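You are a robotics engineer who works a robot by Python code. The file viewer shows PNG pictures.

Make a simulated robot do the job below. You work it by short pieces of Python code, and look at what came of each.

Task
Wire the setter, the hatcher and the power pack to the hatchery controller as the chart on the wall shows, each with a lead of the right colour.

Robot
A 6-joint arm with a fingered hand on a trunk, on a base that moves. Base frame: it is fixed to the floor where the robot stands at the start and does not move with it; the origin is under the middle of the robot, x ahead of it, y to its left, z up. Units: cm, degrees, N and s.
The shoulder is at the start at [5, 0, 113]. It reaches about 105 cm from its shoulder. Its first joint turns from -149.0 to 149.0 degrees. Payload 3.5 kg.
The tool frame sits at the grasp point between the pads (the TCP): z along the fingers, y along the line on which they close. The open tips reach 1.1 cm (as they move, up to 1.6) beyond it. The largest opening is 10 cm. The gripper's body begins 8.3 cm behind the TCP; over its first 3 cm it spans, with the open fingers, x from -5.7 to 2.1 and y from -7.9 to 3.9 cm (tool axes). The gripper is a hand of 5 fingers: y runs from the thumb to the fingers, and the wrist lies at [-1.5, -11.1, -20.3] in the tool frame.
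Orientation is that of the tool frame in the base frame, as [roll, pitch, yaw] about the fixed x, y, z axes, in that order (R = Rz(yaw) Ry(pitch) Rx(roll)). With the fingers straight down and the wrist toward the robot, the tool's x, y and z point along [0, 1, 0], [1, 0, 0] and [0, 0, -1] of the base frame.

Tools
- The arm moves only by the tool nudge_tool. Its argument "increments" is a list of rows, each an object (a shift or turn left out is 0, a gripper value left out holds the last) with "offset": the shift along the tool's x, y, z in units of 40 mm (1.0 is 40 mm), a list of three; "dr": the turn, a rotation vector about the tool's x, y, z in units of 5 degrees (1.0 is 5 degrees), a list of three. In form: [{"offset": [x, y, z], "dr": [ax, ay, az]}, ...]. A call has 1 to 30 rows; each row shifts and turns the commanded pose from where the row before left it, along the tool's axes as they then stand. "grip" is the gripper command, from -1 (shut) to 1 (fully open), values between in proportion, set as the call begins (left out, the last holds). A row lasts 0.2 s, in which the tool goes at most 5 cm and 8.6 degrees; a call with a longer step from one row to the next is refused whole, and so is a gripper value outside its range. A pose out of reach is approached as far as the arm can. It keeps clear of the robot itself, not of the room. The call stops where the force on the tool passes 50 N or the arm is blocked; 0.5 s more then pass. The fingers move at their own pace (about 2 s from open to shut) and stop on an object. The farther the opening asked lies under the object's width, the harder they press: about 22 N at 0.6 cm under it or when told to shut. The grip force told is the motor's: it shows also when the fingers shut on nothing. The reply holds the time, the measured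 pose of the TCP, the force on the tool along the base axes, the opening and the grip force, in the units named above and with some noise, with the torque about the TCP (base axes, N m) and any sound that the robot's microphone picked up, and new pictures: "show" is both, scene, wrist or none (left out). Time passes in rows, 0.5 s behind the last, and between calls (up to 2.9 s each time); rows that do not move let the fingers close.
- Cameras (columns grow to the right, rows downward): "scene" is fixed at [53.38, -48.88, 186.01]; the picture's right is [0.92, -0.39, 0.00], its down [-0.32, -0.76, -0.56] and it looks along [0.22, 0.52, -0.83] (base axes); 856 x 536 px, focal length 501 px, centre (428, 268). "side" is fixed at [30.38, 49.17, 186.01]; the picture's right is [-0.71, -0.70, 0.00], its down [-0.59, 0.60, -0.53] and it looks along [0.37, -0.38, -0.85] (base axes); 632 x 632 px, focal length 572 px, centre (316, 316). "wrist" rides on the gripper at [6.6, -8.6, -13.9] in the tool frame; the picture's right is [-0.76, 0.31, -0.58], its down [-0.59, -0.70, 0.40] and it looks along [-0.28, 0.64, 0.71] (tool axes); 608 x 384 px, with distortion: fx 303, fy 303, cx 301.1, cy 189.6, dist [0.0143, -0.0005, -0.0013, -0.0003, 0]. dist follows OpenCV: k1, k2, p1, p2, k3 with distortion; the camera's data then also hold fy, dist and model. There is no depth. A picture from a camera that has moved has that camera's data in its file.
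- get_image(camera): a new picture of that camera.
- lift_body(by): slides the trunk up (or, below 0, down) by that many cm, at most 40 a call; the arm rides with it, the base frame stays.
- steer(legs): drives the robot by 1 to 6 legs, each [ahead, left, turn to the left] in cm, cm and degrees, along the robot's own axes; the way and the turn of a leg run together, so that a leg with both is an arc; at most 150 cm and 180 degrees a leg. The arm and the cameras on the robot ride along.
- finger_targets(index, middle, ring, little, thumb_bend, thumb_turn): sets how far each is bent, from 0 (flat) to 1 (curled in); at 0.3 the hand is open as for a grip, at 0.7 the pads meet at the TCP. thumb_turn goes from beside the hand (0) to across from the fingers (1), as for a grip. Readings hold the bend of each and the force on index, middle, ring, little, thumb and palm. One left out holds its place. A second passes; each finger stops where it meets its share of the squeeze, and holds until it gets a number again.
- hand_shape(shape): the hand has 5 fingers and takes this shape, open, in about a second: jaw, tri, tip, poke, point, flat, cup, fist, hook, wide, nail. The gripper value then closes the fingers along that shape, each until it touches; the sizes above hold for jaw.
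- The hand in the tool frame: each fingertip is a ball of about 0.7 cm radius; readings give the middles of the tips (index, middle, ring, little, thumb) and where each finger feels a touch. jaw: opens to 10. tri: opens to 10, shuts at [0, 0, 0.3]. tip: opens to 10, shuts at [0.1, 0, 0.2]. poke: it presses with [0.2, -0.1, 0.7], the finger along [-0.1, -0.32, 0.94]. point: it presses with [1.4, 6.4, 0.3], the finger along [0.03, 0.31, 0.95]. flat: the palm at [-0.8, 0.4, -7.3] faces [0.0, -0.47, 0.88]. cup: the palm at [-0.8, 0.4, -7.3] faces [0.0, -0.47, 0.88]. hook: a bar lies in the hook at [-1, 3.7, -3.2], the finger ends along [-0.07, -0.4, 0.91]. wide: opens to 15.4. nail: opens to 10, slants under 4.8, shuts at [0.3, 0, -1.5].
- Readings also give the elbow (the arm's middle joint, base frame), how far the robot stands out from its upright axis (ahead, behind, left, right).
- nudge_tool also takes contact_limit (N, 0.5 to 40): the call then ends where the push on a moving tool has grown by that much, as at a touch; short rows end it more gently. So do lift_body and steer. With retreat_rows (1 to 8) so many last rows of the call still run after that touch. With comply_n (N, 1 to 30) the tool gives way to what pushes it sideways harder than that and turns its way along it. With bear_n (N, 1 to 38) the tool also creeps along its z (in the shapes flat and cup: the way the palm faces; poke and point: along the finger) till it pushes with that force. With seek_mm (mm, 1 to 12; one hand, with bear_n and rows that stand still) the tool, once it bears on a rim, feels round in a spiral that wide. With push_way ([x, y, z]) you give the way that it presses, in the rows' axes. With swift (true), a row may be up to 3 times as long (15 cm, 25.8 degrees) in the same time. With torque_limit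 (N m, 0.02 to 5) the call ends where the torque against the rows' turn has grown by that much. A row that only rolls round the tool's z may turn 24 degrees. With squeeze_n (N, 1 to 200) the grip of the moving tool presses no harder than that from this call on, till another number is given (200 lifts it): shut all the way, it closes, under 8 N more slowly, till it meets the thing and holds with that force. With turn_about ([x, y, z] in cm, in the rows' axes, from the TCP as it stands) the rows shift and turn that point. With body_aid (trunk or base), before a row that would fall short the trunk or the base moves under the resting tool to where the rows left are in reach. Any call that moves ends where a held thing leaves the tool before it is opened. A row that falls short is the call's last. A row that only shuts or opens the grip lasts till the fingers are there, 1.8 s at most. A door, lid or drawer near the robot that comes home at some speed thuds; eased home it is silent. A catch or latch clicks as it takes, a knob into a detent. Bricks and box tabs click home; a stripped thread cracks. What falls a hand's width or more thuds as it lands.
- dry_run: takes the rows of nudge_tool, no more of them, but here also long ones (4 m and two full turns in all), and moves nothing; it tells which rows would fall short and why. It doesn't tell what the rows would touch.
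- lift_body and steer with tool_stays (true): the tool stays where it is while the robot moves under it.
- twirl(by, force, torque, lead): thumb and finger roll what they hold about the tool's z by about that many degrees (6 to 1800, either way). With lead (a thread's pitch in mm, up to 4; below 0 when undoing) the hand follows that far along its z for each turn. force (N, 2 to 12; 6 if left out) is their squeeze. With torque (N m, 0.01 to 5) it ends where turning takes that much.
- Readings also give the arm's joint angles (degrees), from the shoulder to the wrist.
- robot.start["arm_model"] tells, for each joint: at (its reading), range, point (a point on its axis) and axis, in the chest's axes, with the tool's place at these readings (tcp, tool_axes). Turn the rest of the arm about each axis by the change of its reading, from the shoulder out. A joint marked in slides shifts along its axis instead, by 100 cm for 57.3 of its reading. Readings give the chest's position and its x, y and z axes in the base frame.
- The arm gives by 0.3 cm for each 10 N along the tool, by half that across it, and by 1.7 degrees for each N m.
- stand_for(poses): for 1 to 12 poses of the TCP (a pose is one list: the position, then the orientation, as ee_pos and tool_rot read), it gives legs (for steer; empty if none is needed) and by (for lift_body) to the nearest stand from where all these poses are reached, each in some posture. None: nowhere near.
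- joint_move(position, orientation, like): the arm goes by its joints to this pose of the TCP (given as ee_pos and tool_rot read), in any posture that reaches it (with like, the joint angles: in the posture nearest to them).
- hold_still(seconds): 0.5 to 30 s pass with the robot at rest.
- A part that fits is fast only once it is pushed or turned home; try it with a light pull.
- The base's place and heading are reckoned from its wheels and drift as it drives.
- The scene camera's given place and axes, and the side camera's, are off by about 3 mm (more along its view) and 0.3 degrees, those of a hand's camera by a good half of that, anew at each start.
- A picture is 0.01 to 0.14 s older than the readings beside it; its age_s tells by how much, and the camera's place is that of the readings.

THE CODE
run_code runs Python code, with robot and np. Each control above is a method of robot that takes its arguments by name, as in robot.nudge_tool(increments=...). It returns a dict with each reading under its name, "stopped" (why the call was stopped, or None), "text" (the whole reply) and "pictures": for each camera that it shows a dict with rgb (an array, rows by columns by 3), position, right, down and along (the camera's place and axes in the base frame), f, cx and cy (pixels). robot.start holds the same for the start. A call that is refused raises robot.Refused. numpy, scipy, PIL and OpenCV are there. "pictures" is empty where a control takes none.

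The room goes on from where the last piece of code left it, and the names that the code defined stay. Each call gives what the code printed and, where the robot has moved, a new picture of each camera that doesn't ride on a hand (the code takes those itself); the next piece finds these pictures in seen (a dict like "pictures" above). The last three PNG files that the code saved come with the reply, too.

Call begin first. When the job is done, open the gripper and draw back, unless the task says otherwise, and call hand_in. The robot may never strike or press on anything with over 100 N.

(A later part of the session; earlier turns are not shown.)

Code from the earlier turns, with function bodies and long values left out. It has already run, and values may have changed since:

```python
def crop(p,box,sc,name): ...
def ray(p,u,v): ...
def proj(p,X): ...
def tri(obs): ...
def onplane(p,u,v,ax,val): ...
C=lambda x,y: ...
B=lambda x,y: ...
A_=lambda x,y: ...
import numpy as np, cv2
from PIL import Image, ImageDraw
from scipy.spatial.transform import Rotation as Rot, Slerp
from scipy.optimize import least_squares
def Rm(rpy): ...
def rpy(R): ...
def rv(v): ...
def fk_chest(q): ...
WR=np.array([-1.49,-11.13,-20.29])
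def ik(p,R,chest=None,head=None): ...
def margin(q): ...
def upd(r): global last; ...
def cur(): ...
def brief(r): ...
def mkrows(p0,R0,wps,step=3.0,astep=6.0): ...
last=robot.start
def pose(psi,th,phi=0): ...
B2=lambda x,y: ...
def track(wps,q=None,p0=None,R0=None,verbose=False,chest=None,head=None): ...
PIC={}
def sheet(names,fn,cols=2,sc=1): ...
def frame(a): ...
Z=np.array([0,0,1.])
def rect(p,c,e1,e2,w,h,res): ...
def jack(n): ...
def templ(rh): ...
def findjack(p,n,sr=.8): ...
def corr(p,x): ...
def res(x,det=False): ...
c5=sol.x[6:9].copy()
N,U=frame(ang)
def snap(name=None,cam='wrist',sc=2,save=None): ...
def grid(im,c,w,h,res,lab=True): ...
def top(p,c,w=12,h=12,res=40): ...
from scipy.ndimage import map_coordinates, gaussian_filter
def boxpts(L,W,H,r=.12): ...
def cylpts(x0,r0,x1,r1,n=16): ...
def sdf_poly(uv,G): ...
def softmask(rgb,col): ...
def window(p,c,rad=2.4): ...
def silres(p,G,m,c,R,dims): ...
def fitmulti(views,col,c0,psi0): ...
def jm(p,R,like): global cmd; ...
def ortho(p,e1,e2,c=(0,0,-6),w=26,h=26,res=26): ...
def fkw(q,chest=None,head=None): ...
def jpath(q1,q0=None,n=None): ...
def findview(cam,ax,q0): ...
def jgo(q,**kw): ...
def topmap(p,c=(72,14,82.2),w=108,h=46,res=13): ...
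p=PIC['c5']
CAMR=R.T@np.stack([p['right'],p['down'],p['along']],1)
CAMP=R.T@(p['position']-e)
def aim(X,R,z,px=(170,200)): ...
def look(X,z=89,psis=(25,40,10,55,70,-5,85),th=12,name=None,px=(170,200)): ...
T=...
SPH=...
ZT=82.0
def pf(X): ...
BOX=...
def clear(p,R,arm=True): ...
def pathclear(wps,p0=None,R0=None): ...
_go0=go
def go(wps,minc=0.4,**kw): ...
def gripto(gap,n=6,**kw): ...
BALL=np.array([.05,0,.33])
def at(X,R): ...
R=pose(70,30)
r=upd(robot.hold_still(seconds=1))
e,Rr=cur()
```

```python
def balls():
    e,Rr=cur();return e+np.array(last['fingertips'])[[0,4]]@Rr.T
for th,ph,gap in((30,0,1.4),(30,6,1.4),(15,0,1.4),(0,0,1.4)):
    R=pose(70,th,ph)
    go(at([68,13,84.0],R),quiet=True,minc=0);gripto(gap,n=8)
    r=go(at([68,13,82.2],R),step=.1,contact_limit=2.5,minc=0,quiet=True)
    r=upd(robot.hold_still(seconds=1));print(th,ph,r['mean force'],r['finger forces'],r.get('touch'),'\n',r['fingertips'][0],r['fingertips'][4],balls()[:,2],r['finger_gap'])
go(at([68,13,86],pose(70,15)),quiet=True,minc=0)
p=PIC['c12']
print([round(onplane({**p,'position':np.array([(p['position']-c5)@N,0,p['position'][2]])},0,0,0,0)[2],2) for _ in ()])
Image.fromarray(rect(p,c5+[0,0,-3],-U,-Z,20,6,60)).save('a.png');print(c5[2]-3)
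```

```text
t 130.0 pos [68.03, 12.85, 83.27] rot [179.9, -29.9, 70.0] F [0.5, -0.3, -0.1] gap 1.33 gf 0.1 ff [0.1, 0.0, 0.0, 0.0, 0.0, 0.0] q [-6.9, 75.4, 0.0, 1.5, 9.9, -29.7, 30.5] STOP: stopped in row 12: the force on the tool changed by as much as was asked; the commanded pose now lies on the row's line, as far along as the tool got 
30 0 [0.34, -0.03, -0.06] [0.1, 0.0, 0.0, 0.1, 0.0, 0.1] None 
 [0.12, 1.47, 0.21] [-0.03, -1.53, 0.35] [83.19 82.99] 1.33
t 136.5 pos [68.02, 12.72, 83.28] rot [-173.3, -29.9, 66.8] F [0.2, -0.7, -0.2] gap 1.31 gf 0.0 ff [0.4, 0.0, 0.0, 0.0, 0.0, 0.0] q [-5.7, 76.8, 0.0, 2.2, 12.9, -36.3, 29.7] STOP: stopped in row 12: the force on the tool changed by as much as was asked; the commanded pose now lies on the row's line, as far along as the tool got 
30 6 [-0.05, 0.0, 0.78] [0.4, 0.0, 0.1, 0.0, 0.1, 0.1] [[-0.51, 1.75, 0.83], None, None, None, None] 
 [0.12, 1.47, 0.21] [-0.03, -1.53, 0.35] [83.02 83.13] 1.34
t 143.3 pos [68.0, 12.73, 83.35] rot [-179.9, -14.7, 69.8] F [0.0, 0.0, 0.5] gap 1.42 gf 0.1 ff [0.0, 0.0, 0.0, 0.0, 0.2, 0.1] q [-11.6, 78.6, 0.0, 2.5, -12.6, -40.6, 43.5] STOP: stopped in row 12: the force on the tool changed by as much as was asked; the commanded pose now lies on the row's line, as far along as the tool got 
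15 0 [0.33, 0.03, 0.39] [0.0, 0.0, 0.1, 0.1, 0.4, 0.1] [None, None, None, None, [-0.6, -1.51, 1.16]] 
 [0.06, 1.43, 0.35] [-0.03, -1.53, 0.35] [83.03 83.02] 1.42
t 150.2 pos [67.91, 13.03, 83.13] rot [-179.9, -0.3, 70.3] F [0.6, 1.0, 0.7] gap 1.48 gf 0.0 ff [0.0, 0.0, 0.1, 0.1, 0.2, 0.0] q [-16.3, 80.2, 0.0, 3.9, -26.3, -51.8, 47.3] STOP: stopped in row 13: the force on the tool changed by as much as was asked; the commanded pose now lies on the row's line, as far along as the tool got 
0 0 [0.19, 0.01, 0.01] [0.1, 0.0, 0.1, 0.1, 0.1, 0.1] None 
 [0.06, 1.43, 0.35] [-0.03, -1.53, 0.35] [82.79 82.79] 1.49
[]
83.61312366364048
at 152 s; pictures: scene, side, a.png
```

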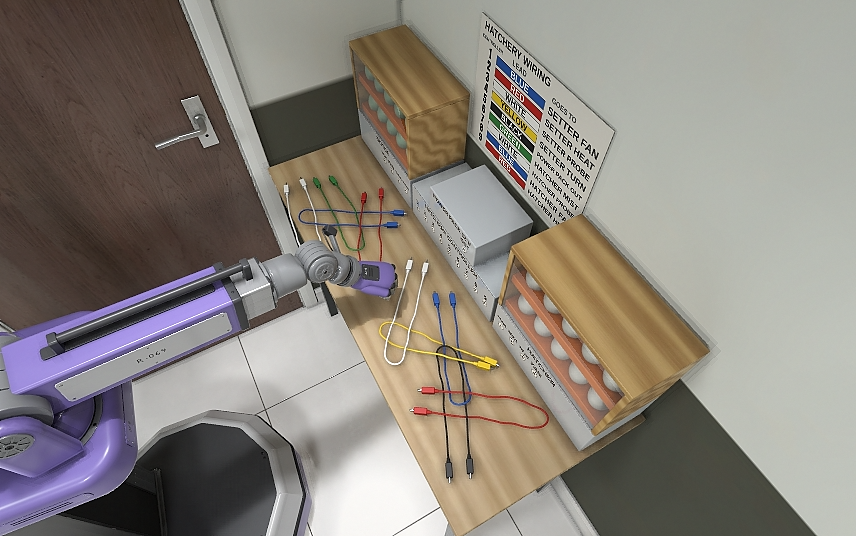

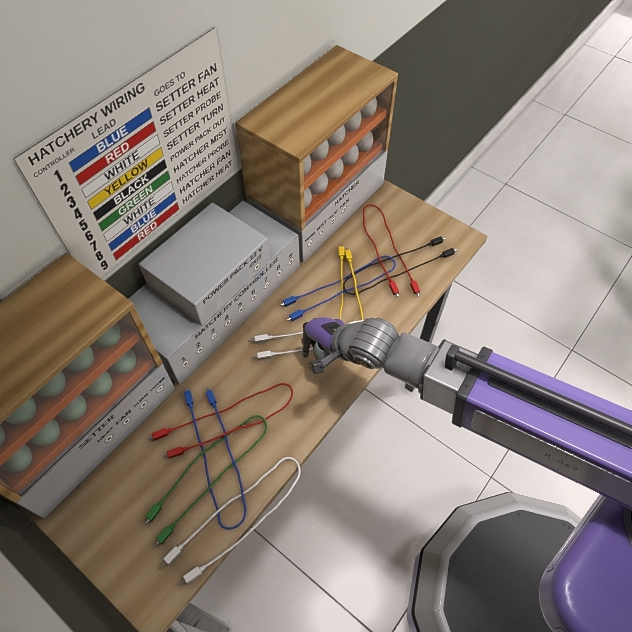

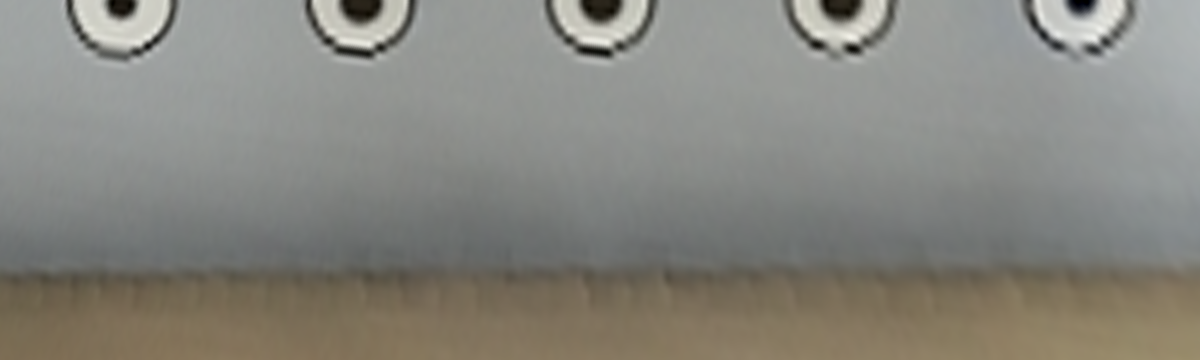

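```python
ZT=82.08
def tiph(th): t=np.radians(abs(th));return ZT+.72*np.cos(t)+.65*np.sin(t)
def marktop(p,c,R,gap,w=12,res=50):
    im=Image.fromarray(top(p,c,w,w,res));d=ImageDraw.Draw(im)
    for sgn in(1,-1):
        b=np.array(c)+sgn*R[:,1]*(gap/2+.7);u=(c[1]+w/2-b[1])*res;v=(c[0]+w/2-b[0])*res
        d.ellipse([u-.7*res,v-.7*res,u+.7*res,v+.7*res],outline=(255,0,255))
    return np.array(im)
R=pose(-28,25);X=np.array([79.5,-11.3,82.7])
w=[at([70,5,93],pose(30,20)),at([76,-12.5,88],R)]
print(track(w),pathclear(w),clear(*at([79.5,-11.3,83],R)))
go(w,quiet=True);gripto(1.0,n=8);brief(last);p=snap('t',save='b.png')
sheet([marktop(p,X,R,1.0),marktop(PIC['x1'],X,R,1.0)],'a.png')
```

```text
(np.float64(6.1), np.float64(4.7), array([ -1.63,  84.2 ,   0.  ,  11.3 , -43.66, -85.99, 132.05])) (5.47, 'table', 10) (1.61, 'table', 10)
t 158.4 pos [75.97, -12.34, 88.32] rot [179.8, -25.1, -27.8] F [0.0, -0.1, 0.5] gap 0.96 gf 0.1 ff [0.0, 0.0, 0.0, 0.0, 0.0, 0.0] q [-1.8, 84.1, 0.0, 11.2, -44.0, -86.0, 132.1]
at 158 s; pictures: scene, side, b.png, a.png
```

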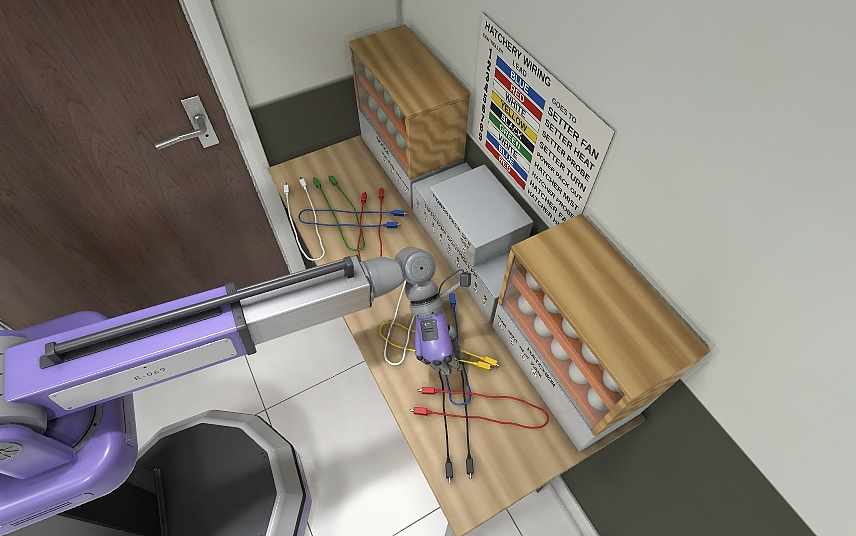

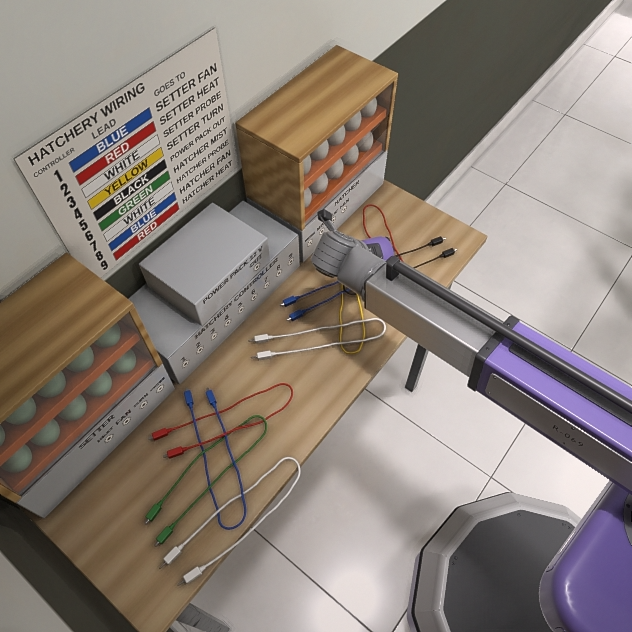

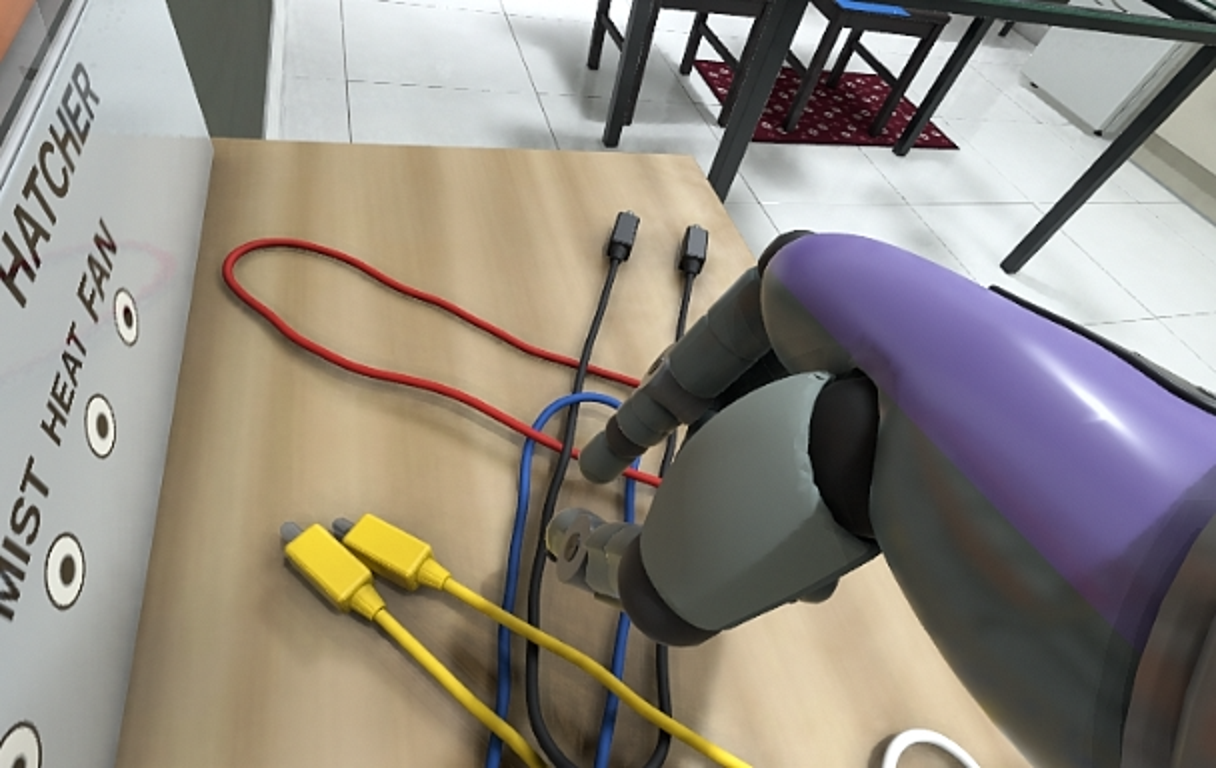

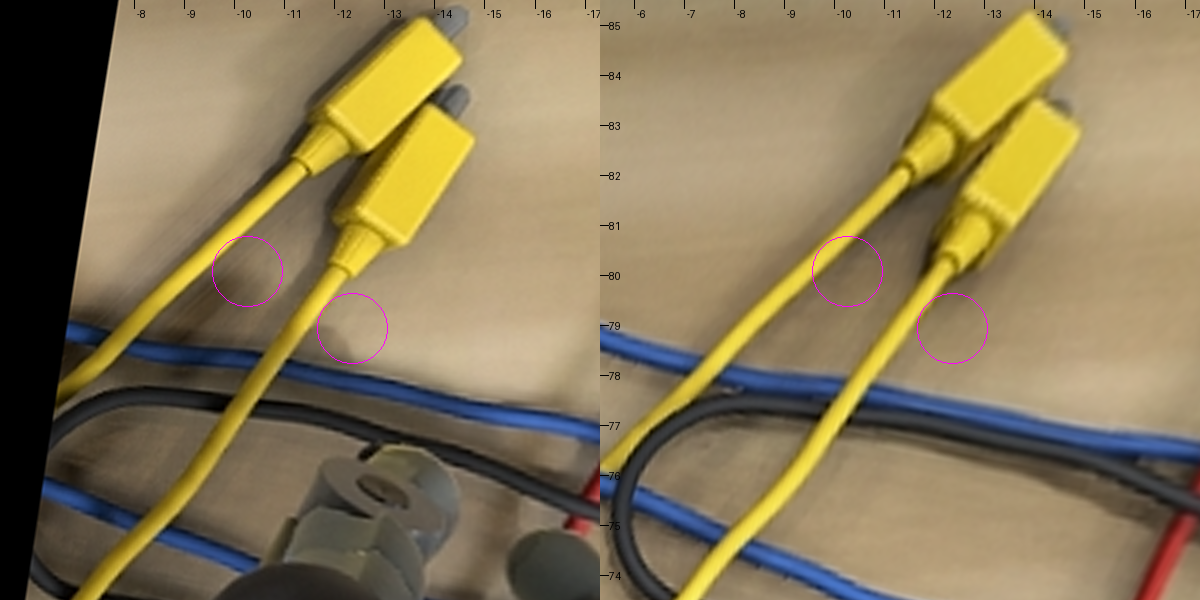

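```python
crop(PIC['t'],(240,160,360,260),8,'b.png')
R=pose(-32,25);X=np.array([79.65,-11.65,0])
go(at(X+Z*84.6,R),quiet=True);
r=go(at(X+Z*(tiph(25)+.0),R),step=.15,contact_limit=3,minc=0);print(balls())
s1=snap()
r=gripto(0,n=8,squeeze_n=8);brief(r);print(r.get('touch'),r['fingertips'])
s2=snap()
r=go(at(X+Z*86,R),step=.6,minc=0);s3=snap()
def zoomsheet(ps,fn,box=(180,170,400,340),sc=2.4,cols=3):
    sheet([np.ascontiguousarray(p['rgb'][box[1]:box[3],box[0]:box[2]]) for p in ps],fn,cols=cols,sc=sc)
zoomsheet([s1,s2,s3],'a.png')
```

```text
t 161.9 pos [79.55, -11.39, 83.44] rot [-179.9, -25.0, -31.8] F [-0.4, -0.8, 0.2] gap 0.97 gf 0.1 ff [0.1, 0.0, 0.0, 0.0, 0.0, 0.0] q [-2.4, 80.7, 0.0, 14.2, -43.4, -86.5, 137.8]   
  err [0.06 0.16 0.15] [ 0.08 -0.05  0.24]
[[ 79.12 -12.56  83.18]
 [ 80.28 -10.3   83.19]]
t 164.6 pos [79.59, -11.41, 83.47] rot [-179.9, -25.0, -31.8] F [-0.1, 0.1, 0.1] gap 1.18 gf 3.9 ff [0.2, 0.0, 0.0, 0.0, 0.1, 0.1] q [-2.4, 80.7, 0.0, 14.2, -43.4, -86.6, 137.8]   
None [[0.1, 1.41, 0.25], [-0.92, -1.0, -3.43], [-2.29, -1.91, -4.92], [-3.21, -1.73, -5.81], [0.16, -0.16, 0.16]]
t 166.2 pos [79.57, -11.61, 86.39] rot [-179.9, -24.9, -31.8] F [-0.1, 0.2, 0.3] gap 1.04 gf 8.2 ff [0.0, 0.0, 0.1, 0.0, 0.1, 0.1] q [-2.4, 83.1, 0.0, 14.0, -43.3, -88.3, 136.1]   
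  err [ 0.08 -0.06  0.11] [0.13 0.04 0.24]
at 166 s; pictures: scene, side, b.png, a.png
```

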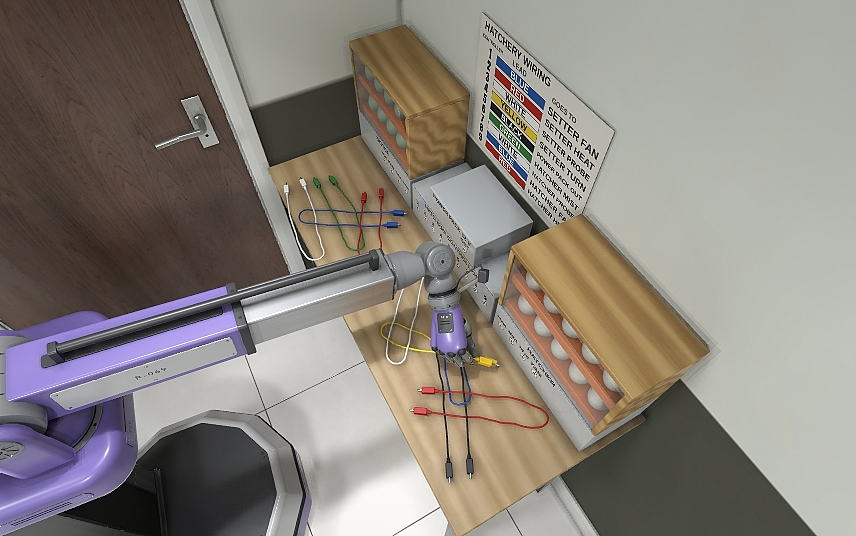

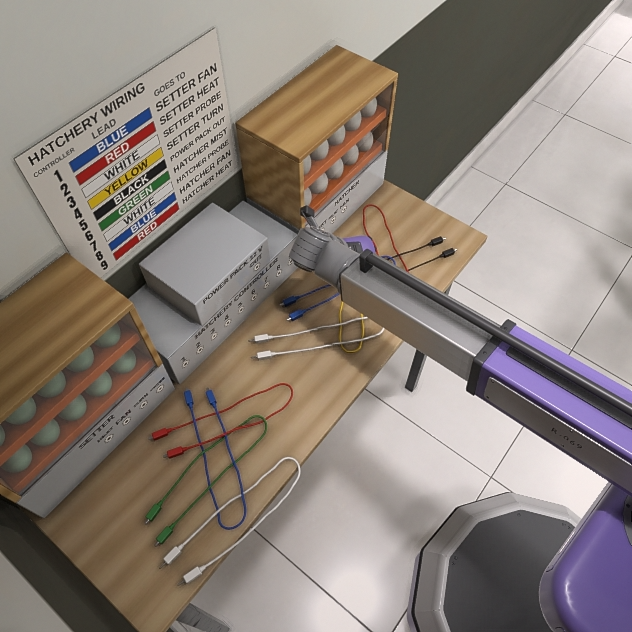

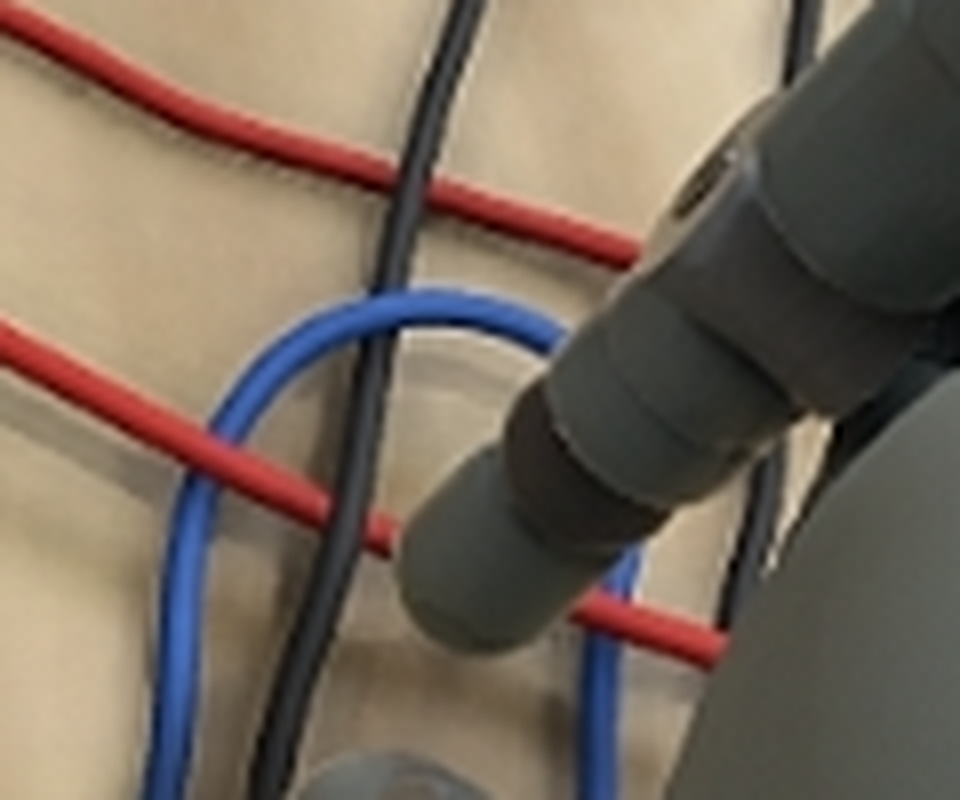

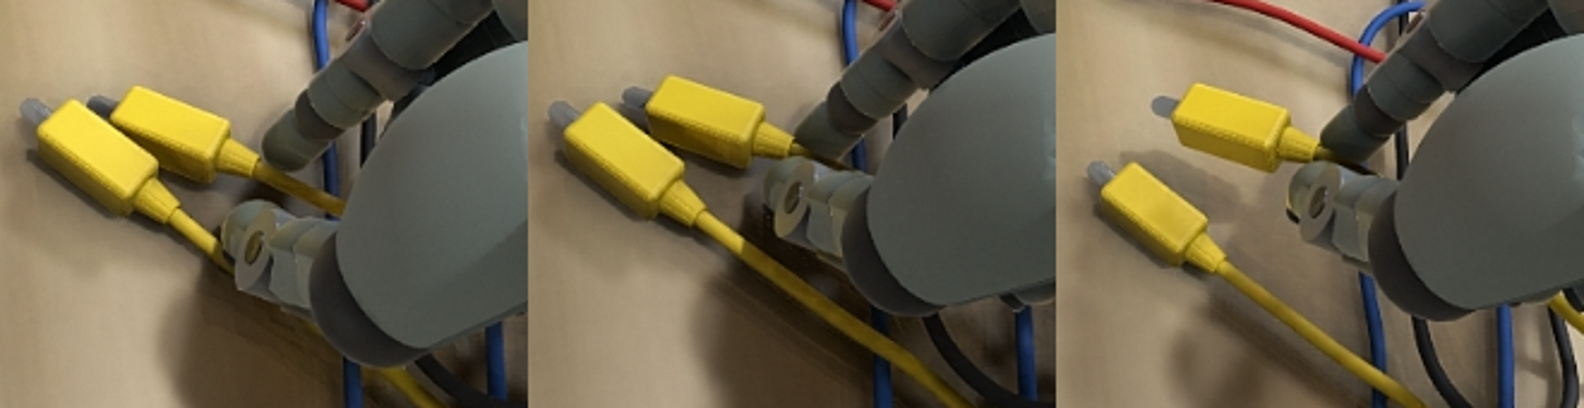

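```python
w=[at([76,-9,92],pose(-20,25)),at([70,0,99],pose(15,25))]
r=go(w,step=1.5,astep=4)
p=snap('t',save='b.png');a=snap('ts','scene');b=snap('td','side')
crop(a,(340,240,540,440),4,'a.png');crop(b,(250,220,450,420),4,'c.png')
```

```text
t 169.8 pos [69.81, 0.01, 99.39] rot [179.8, -24.9, 15.0] F [0.2, -0.2, 0.6] gap 0.03 gf 3.4 ff [0.2, 0.0, 0.0, 0.0, 0.4, 0.1] q [-8.8, 94.6, 0.0, 2.9, -36.9, -70.1, 97.4]   
  err [-0.01  0.06  0.11] [-0.2   0.05 -0.08]
at 170 s; pictures: scene, side, b.png, a.png, c.png
```

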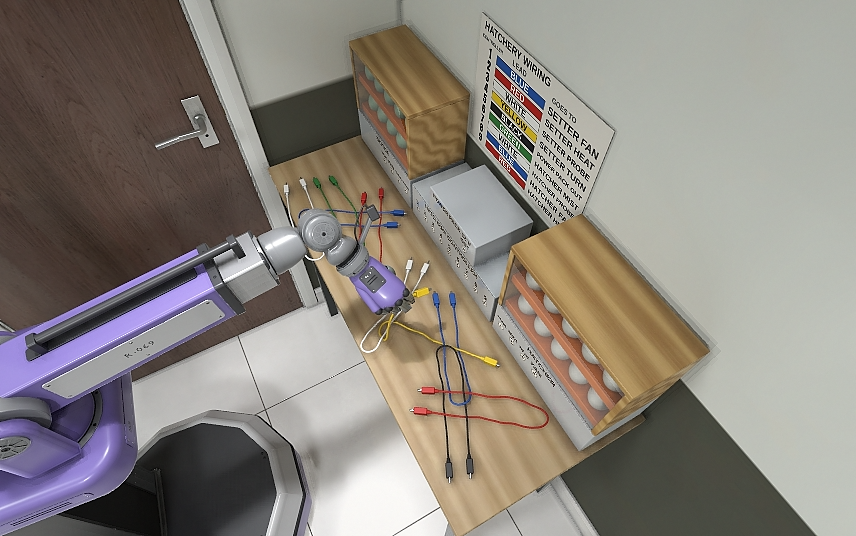

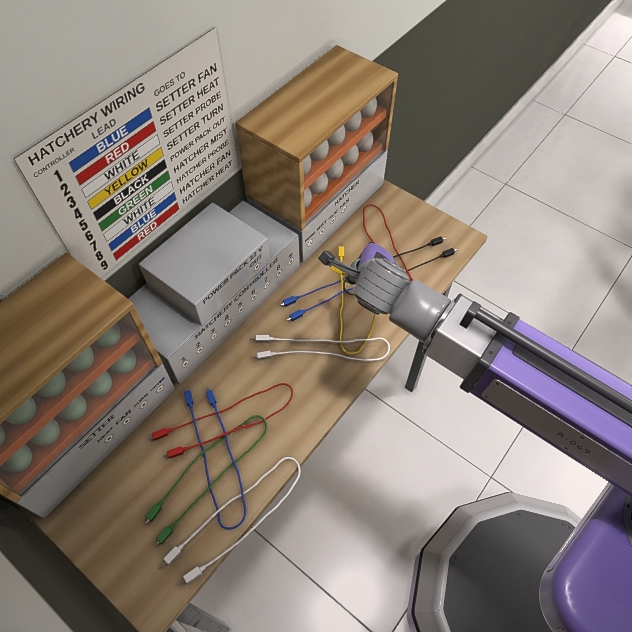

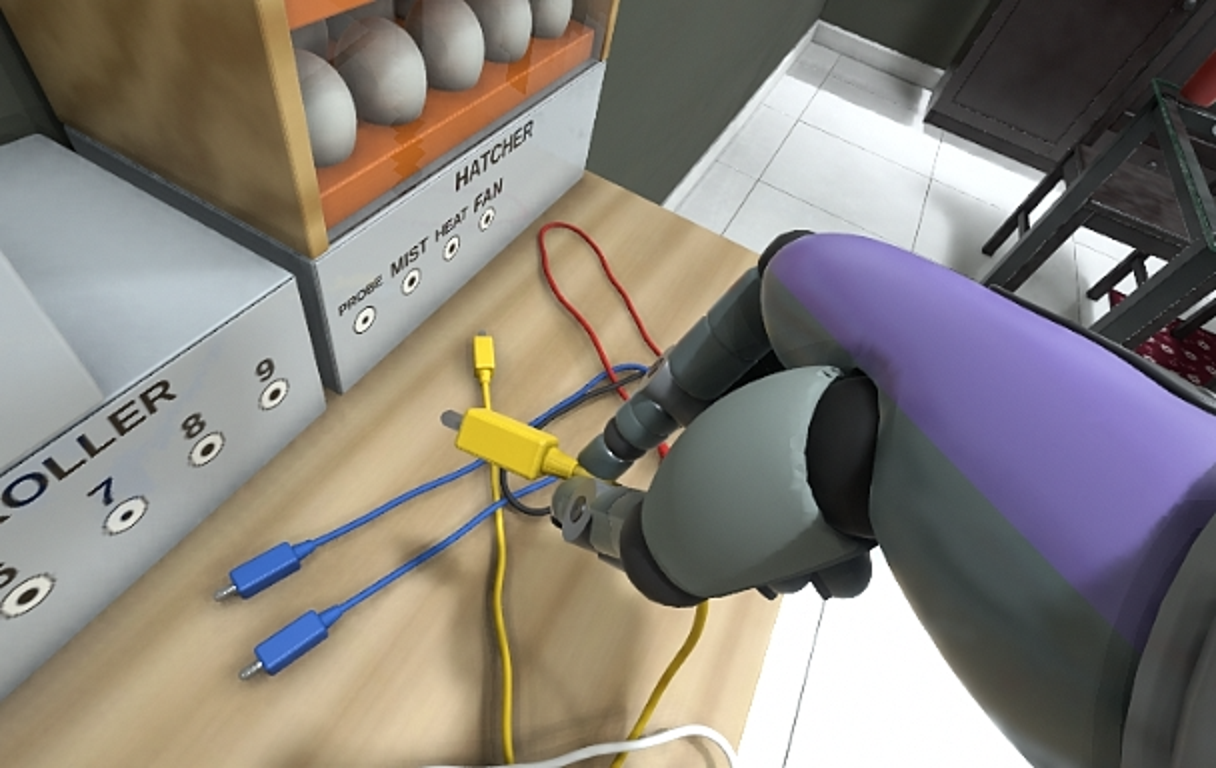

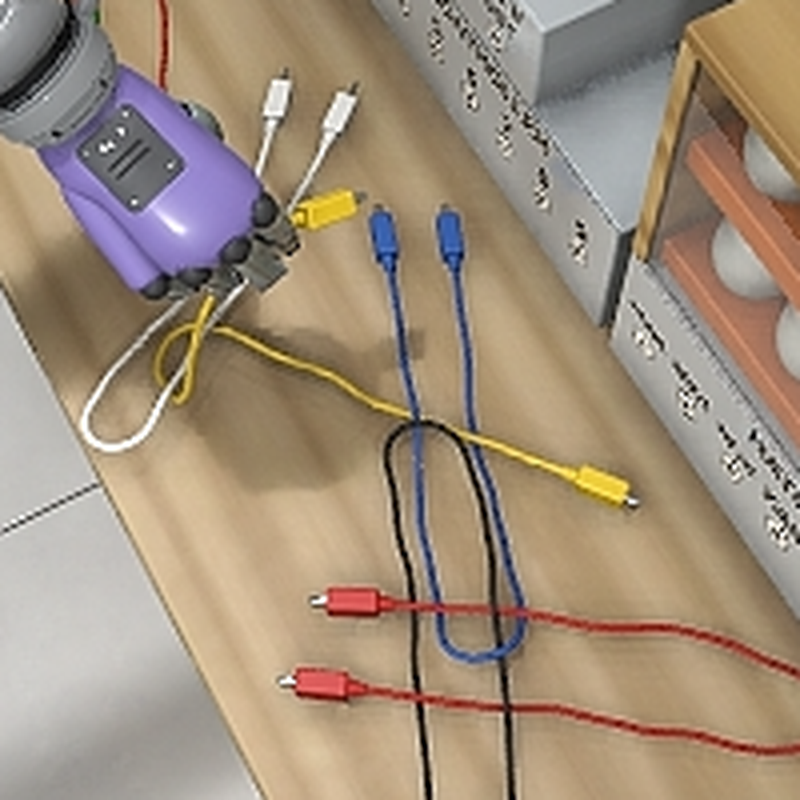

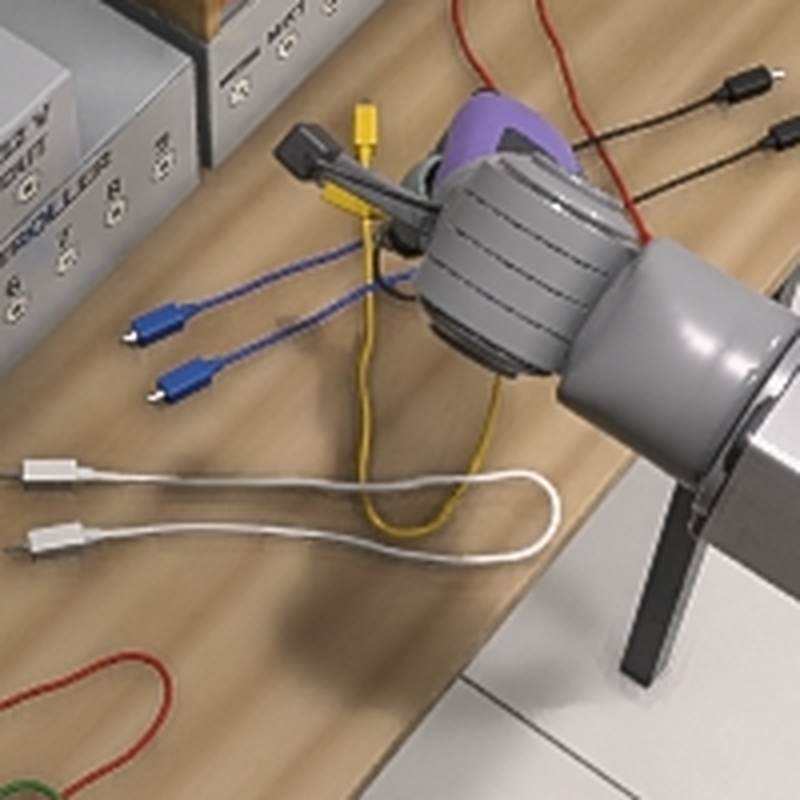

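```python
w=[at([71,-5,108],pose(15,25)),at([71,-7,115],pose(15,25))]
r=go(w,step=1.5,astep=4)
def both(fn='a.png',b1=(330,170,570,490),b2=(130,190,480,510),s=2.6):
    a=snap('ts','scene');b=snap('td','side')
    A=a['rgb'][b1[1]:b1[3],b1[0]:b1[2]];B_=b['rgb'][b2[1]:b2[3],b2[0]:b2[2]]
    im=Image.fromarray(np.hstack([A,B_]));im.resize((int(im.width*s),int(im.height*s)),Image.LANCZOS).save(fn)
both()
```

```text
t 172.6 pos [70.73, -7.11, 115.26] rot [179.9, -24.8, 15.0] F [-0.2, 0.9, -0.4] gap 0.03 gf 3.8 ff [0.4, 0.0, 0.0, 0.0, 0.2, 0.1] q [-1.1, 110.7, 0.0, 5.1, -30.9, -79.4, 81.7]   
  err [-0.09 -0.06 -0.02] [-0.14  0.17 -0.04]
at 173 s; pictures: scene, side, a.png
```

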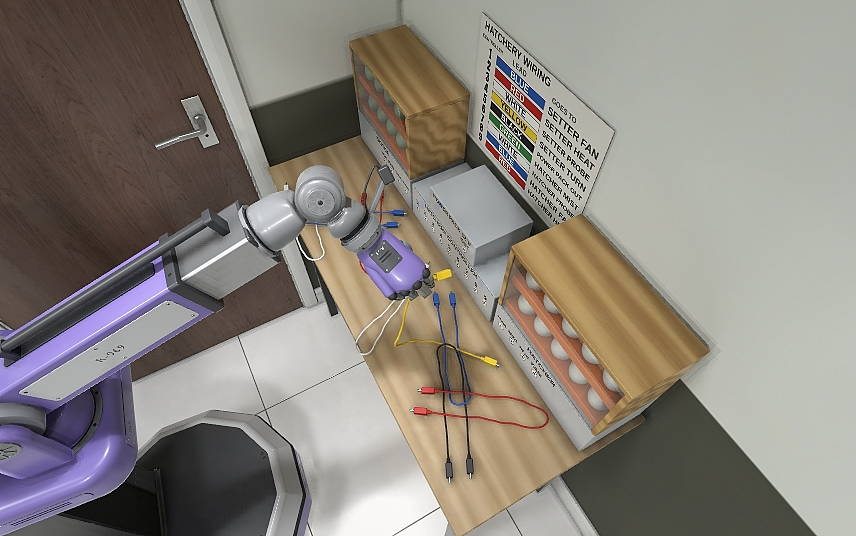

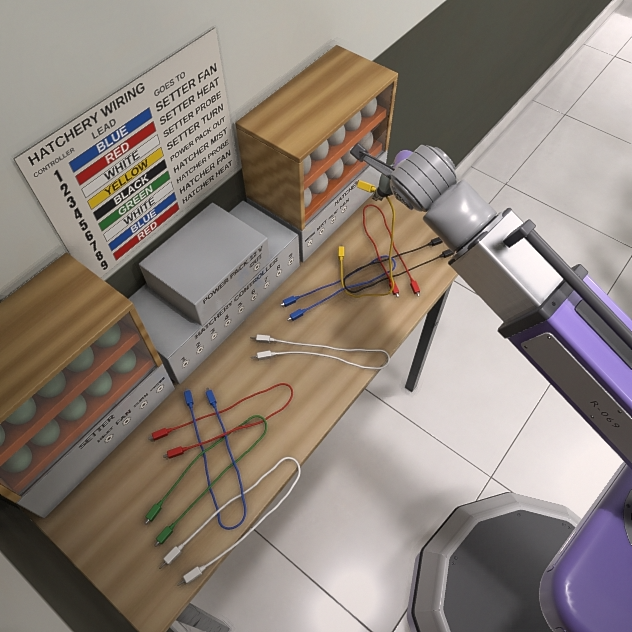

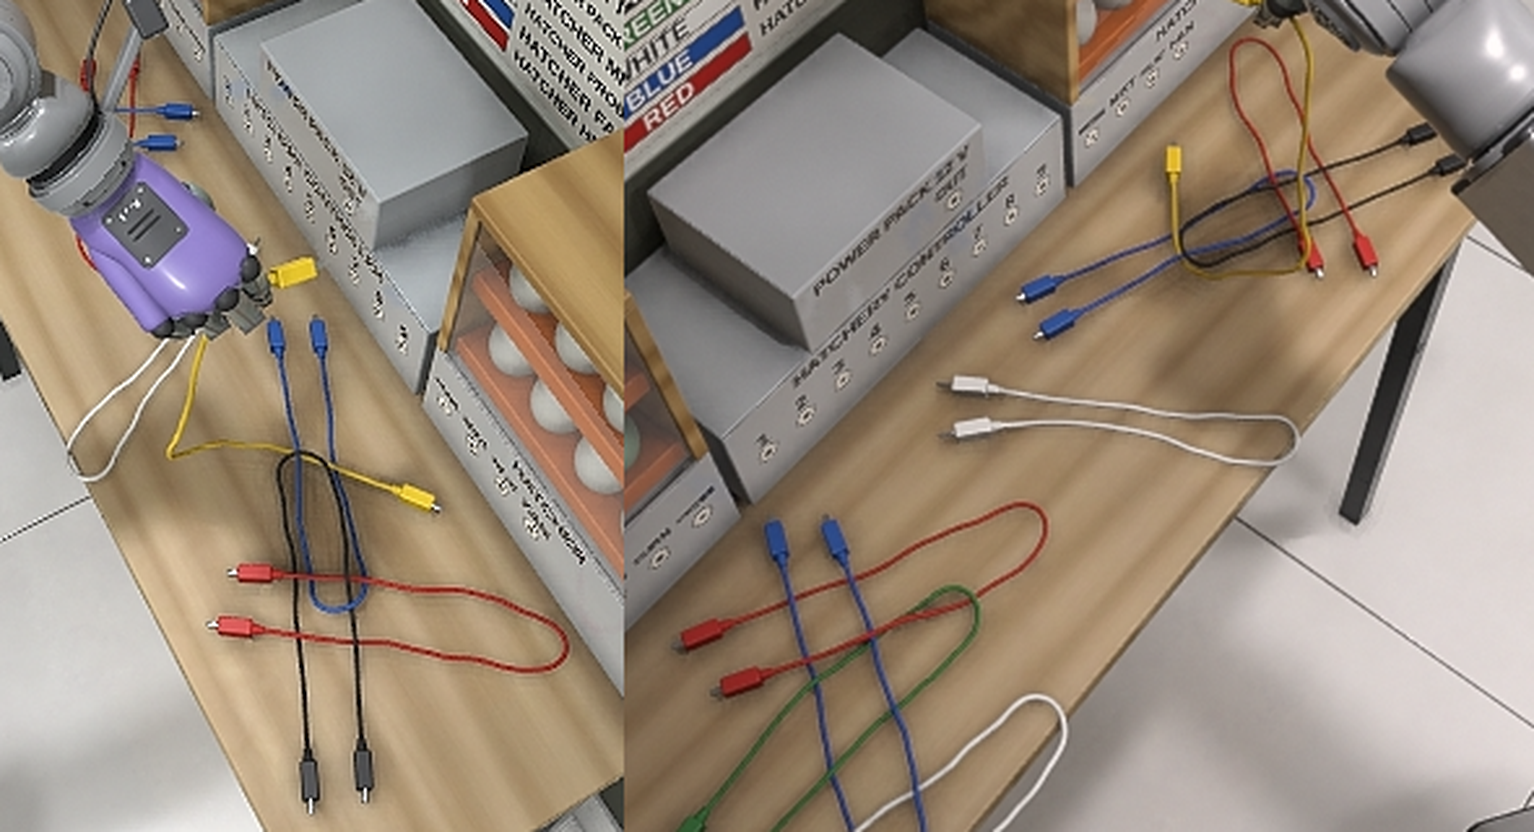

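```python
R=pose(35,25)
w=[at([67,3,108],pose(25,25)),at([66,15,98],pose(40,25)),at([70,21,89],R),at([74.5,22.8,85],R)]
r=go(w,step=1.5,astep=4)
r=go(at([75,23,83.3],R),step=.3,contact_limit=3,minc=0)
s1=snap()
gripto(1.6,n=6);s2=snap()
go(at([74,22.5,90],R),step=1,minc=0);s3=snap()
zoomsheet([s1,s2,s3],'b.png')
go(at([70,30,100],R),quiet=True)
both()
```

```text
t 180.1 pos [74.4, 22.88, 85.42] rot [179.7, -24.7, 35.0] F [0.3, -0.2, 0.3] gap 0.03 gf 3.5 ff [0.3, 0.1, 0.0, 0.1, 0.3, 0.1] q [-25.5, 80.9, 0.0, 7.8, -39.9, -57.4, 104.1]   
  err [0.05 0.19 0.14] [-0.4   0.09 -0.13]
t 181.7 pos [74.85, 22.88, 83.79] rot [179.7, -24.7, 35.0] F [0.4, 0.2, -0.2] gap 0.04 gf 3.3 ff [0.4, 0.1, 0.0, 0.1, 0.3, 0.0] q [-25.3, 79.5, 0.0, 8.2, -40.5, -56.2, 105.1]   
  err [ 0.   -0.01  0.21] [-0.4   0.09 -0.13]
t 185.5 pos [73.98, 22.27, 90.4] rot [179.7, -24.7, 35.0] F [-1.1, 0.0, -0.7] gap 1.62 gf 0.0 ff [0.0, 0.1, 0.0, 0.0, 0.1, 0.1] q [-25.3, 85.5, 0.0, 7.0, -38.1, -60.8, 100.5]   
  err [ 0.13 -0.12  0.12] [-0.4   0.09 -0.13]
at 187 s; pictures: scene, side, b.png, a.png
```

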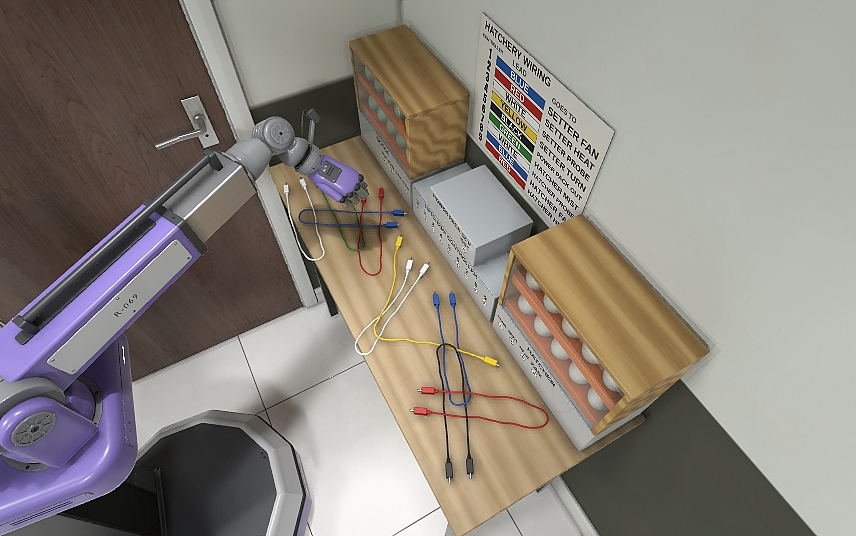

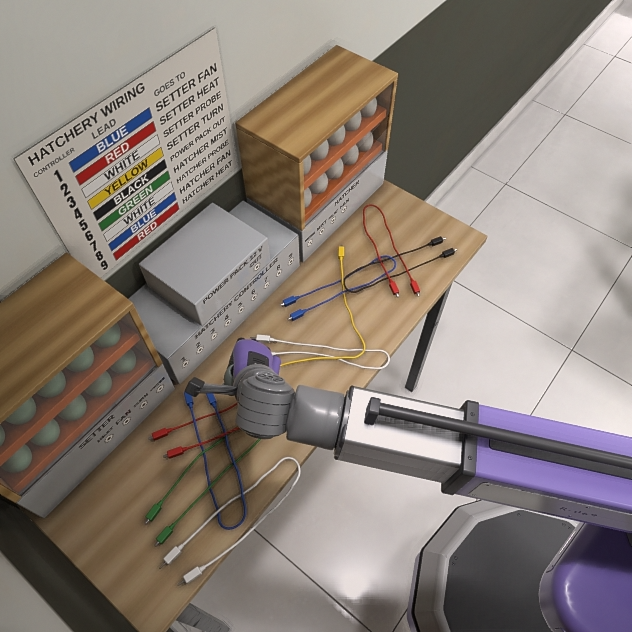

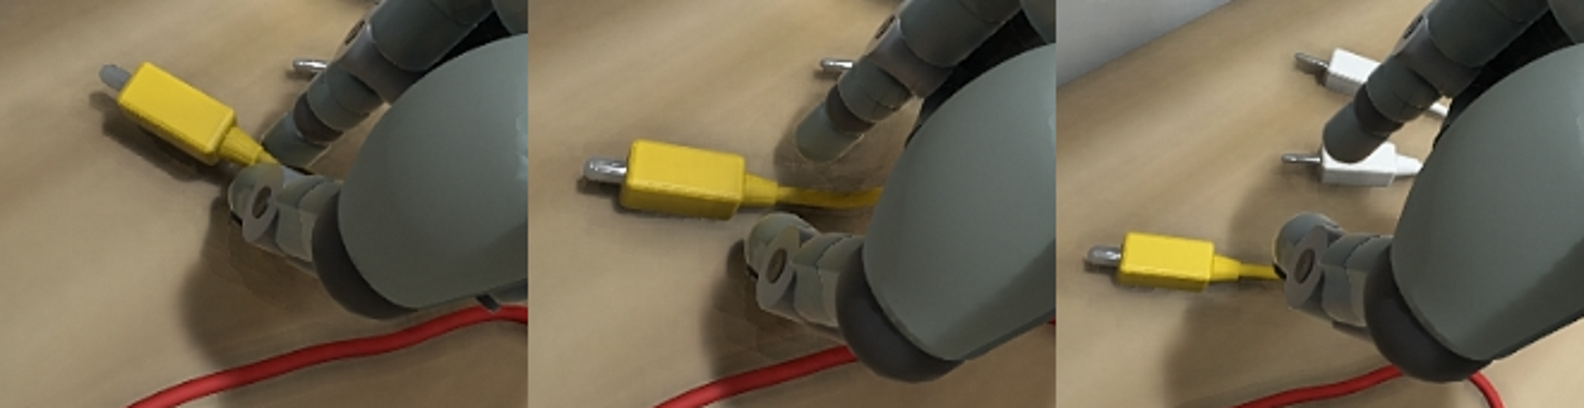

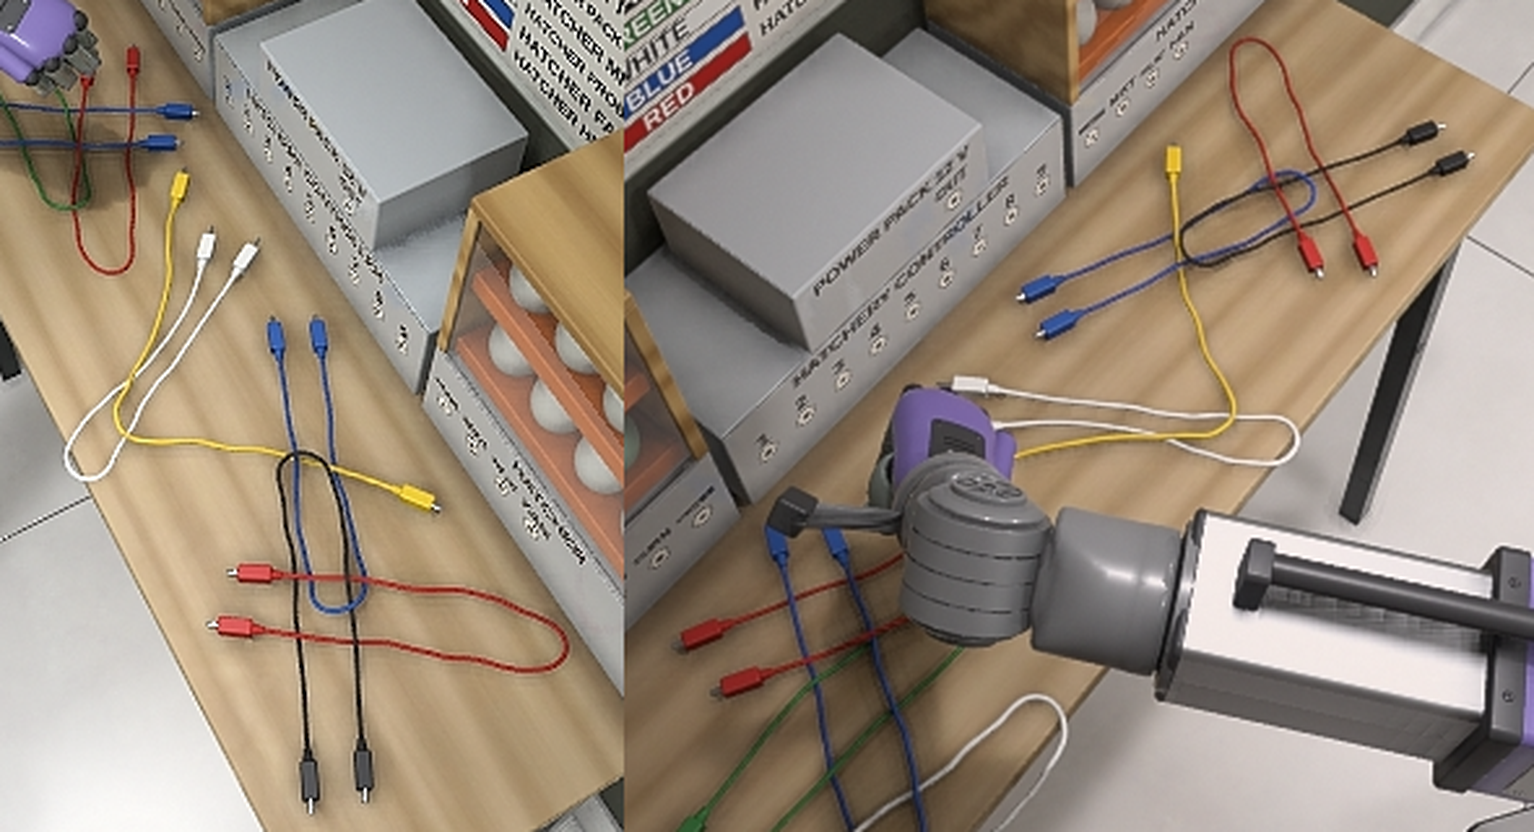

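```python
DIM=(2.72,1.24,1.2);ZP=ZT+.6
PINL={'w':1.4};PINR={'w':.175}
def softmask(rgb,col):
    f=rgb.astype(float);r,g,b=f[...,0],f[...,1],f[...,2];s=r+g+b+30
    if col=='b': return np.clip(((b-r)/s+.05)/.30,0,1)
    if col=='r': return np.clip(((r-g)/s-.11)/.28,0,1)
    if col=='g': return np.clip(((g-r)/s+.03)/.22,0,1)
    if col=='y': return np.clip(((g+r-2*b)/s-.33)/.30,0,1)
    if col in'wk': return np.clip(((b-r)/s+.12)/.09,0,1)
def drawplug(p,c,R,col,box=None,sc=6,extra=()):
    uv=proj(p,c)[0]
    if box is None:
        r=int(3.0*p['f']/((c-p['position'])@p['along']));box=(int(uv[0]-r),int(uv[1]-r),int(uv[0]+r),int(uv[1]+r));sc=500/(2*r)
    im=Image.fromarray(p['rgb']).crop(box);im=im.resize((round(im.width*sc),round(im.height*sc)),Image.BICUBIC);d=ImageDraw.Draw(im)
    T=lambda X:[tuple((q+.5-box[:2])*sc) for q in proj(p,X)]
    for pts in (boxpts(*DIM),cylpts(DIM[0]/2,PINR.get(col,.275),DIM[0]/2+PINL.get(col,1.0),PINR.get(col,.275)),cylpts(-DIM[0]/2,.45,-DIM[0]/2-1,.3)):
        q=np.array(T(c+pts@R.T),np.float32);h=cv2.convexHull(q)[:,0];d.line([tuple(a) for a in h]+[tuple(h[0])],fill=(255,0,255))
    for X in extra:
        (u,v),=T(X);d.line([u-5,v,u+5,v],fill=(0,255,0));d.line([u,v-5,u,v+5],fill=(0,255,0))
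    return np.array(im)
def handmask(p,G,grow=.12):
    e,R=p['ee'];t=p['tips'];m=np.zeros(len(G),bool)
    chains=[[(t[0],.72),(t[0]+[.2,.15,-1.6],.75),(t[0]+[.6,.7,-3.8],.95),(np.array([1.1,2.9,-8]),1.2)],
            [(t[4],.75),(t[4]+[-.1,-1.45,-1.8],1.05),(t[4]*[1,.5,1]+[0,-3.3,-4.9],1.3),(np.array([.3,-3.4,-7.3]),1.9)]]
    for ch in chains:
        for (a,ra),(b,rb) in zip(ch,ch[1:]):
            for s in np.linspace(0,1,8):
                X=e+R@(a+(b-a)*s);uv=proj(p,X)[0];rr=(ra+(rb-ra)*s+grow)*p['f']/((X-p['position'])@p['along'])
                m|=np.hypot(*(G-uv).T)<rr
    return m
def fitflat(p,col,c0,psi0):
    c0=np.array([c0[0],c0[1],ZP]);M=softmask(p['rgb'],col)
    x=np.r_[c0[:2],psi0]
    for it,(rad,bl) in enumerate(((2.6,4),(2.3,1.5),(2.3,.45))):
        G=window(p,np.r_[x[:2],ZP],rad);G=G[~handmask(p,G)];m=(gaussian_filter(M,bl*1.5) if bl>1 else M)[G[:,1],G[:,0]];G=G.astype(float)
        s=least_squares(lambda x:sil(p,G,np.r_[x[:2],ZP],rv([0,0,x[2]]),col,bl)-m,x,x_scale=[1,1,20],jac='3-point');x=s.x
    return np.r_[x[:2],ZP],x[2],2*s.cost/len(G)
BP=boxpts(*DIM)
def sil(p,G,c,R,col,bl=.45):
    L=DIM[0]
    d=sdf_poly(proj(p,c+BP@R.T),G)
    d=np.minimum(d,sdf_poly(proj(p,c+cylpts(-L/2,.45,-L/2-1.0,.3)@R.T),G))
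    d=np.minimum(d,sdf_poly(proj(p,c+cylpts(-L/2,.17,-L/2-2.2,.17)@R.T),G))
    if col in'wk': d=np.minimum(d,sdf_poly(proj(p,c+cylpts(L/2,PINR.get(col,.275),L/2+PINL.get(col,1.0),PINR.get(col,.275))@R.T),G))
    return 1/(1+np.exp(np.clip(d/bl,-30,30)))
def hv(psi): return np.array([np.cos(np.radians(psi)),np.sin(np.radians(psi)),0])
def prelook(c,psi,col,th=30,hpsi=None,via=(),back=2.5,h=4.0,gap=2.4):
    global G_
    hpsi=psi if hpsi is None else hpsi;R=pose(hpsi,th);c=np.array([c[0],c[1],ZP])
    go(list(via)+[at(c-hv(hpsi)*back+Z*h,R)],quiet=True,grip=gap/5-1)
    upd(robot.hold_still(seconds=.6));p=snap('pre')
    c,ps,e=fitflat(p,col,c,psi);print('plug',c,round(ps,1),'err',round(e,4),'gap',last['finger_gap'],last['fingertips'][0],last['fingertips'][4])
    G_=dict(c=c,psi=ps,col=col);return drawplug(p,c,rv([0,0,ps]),col)
im=prelook([78.8,6.1],77,'b',via=[at([72,8,95],pose(60,30))]);sheet([im],'a.png',cols=1)
```

```text
plug [78.73  5.98 82.68] 76.0 err 0.0106 gap 2.76 [0.12, 1.84, 0.29] [-0.06, -1.96, 0.23]
at 191 s; pictures: scene, side, a.png
```

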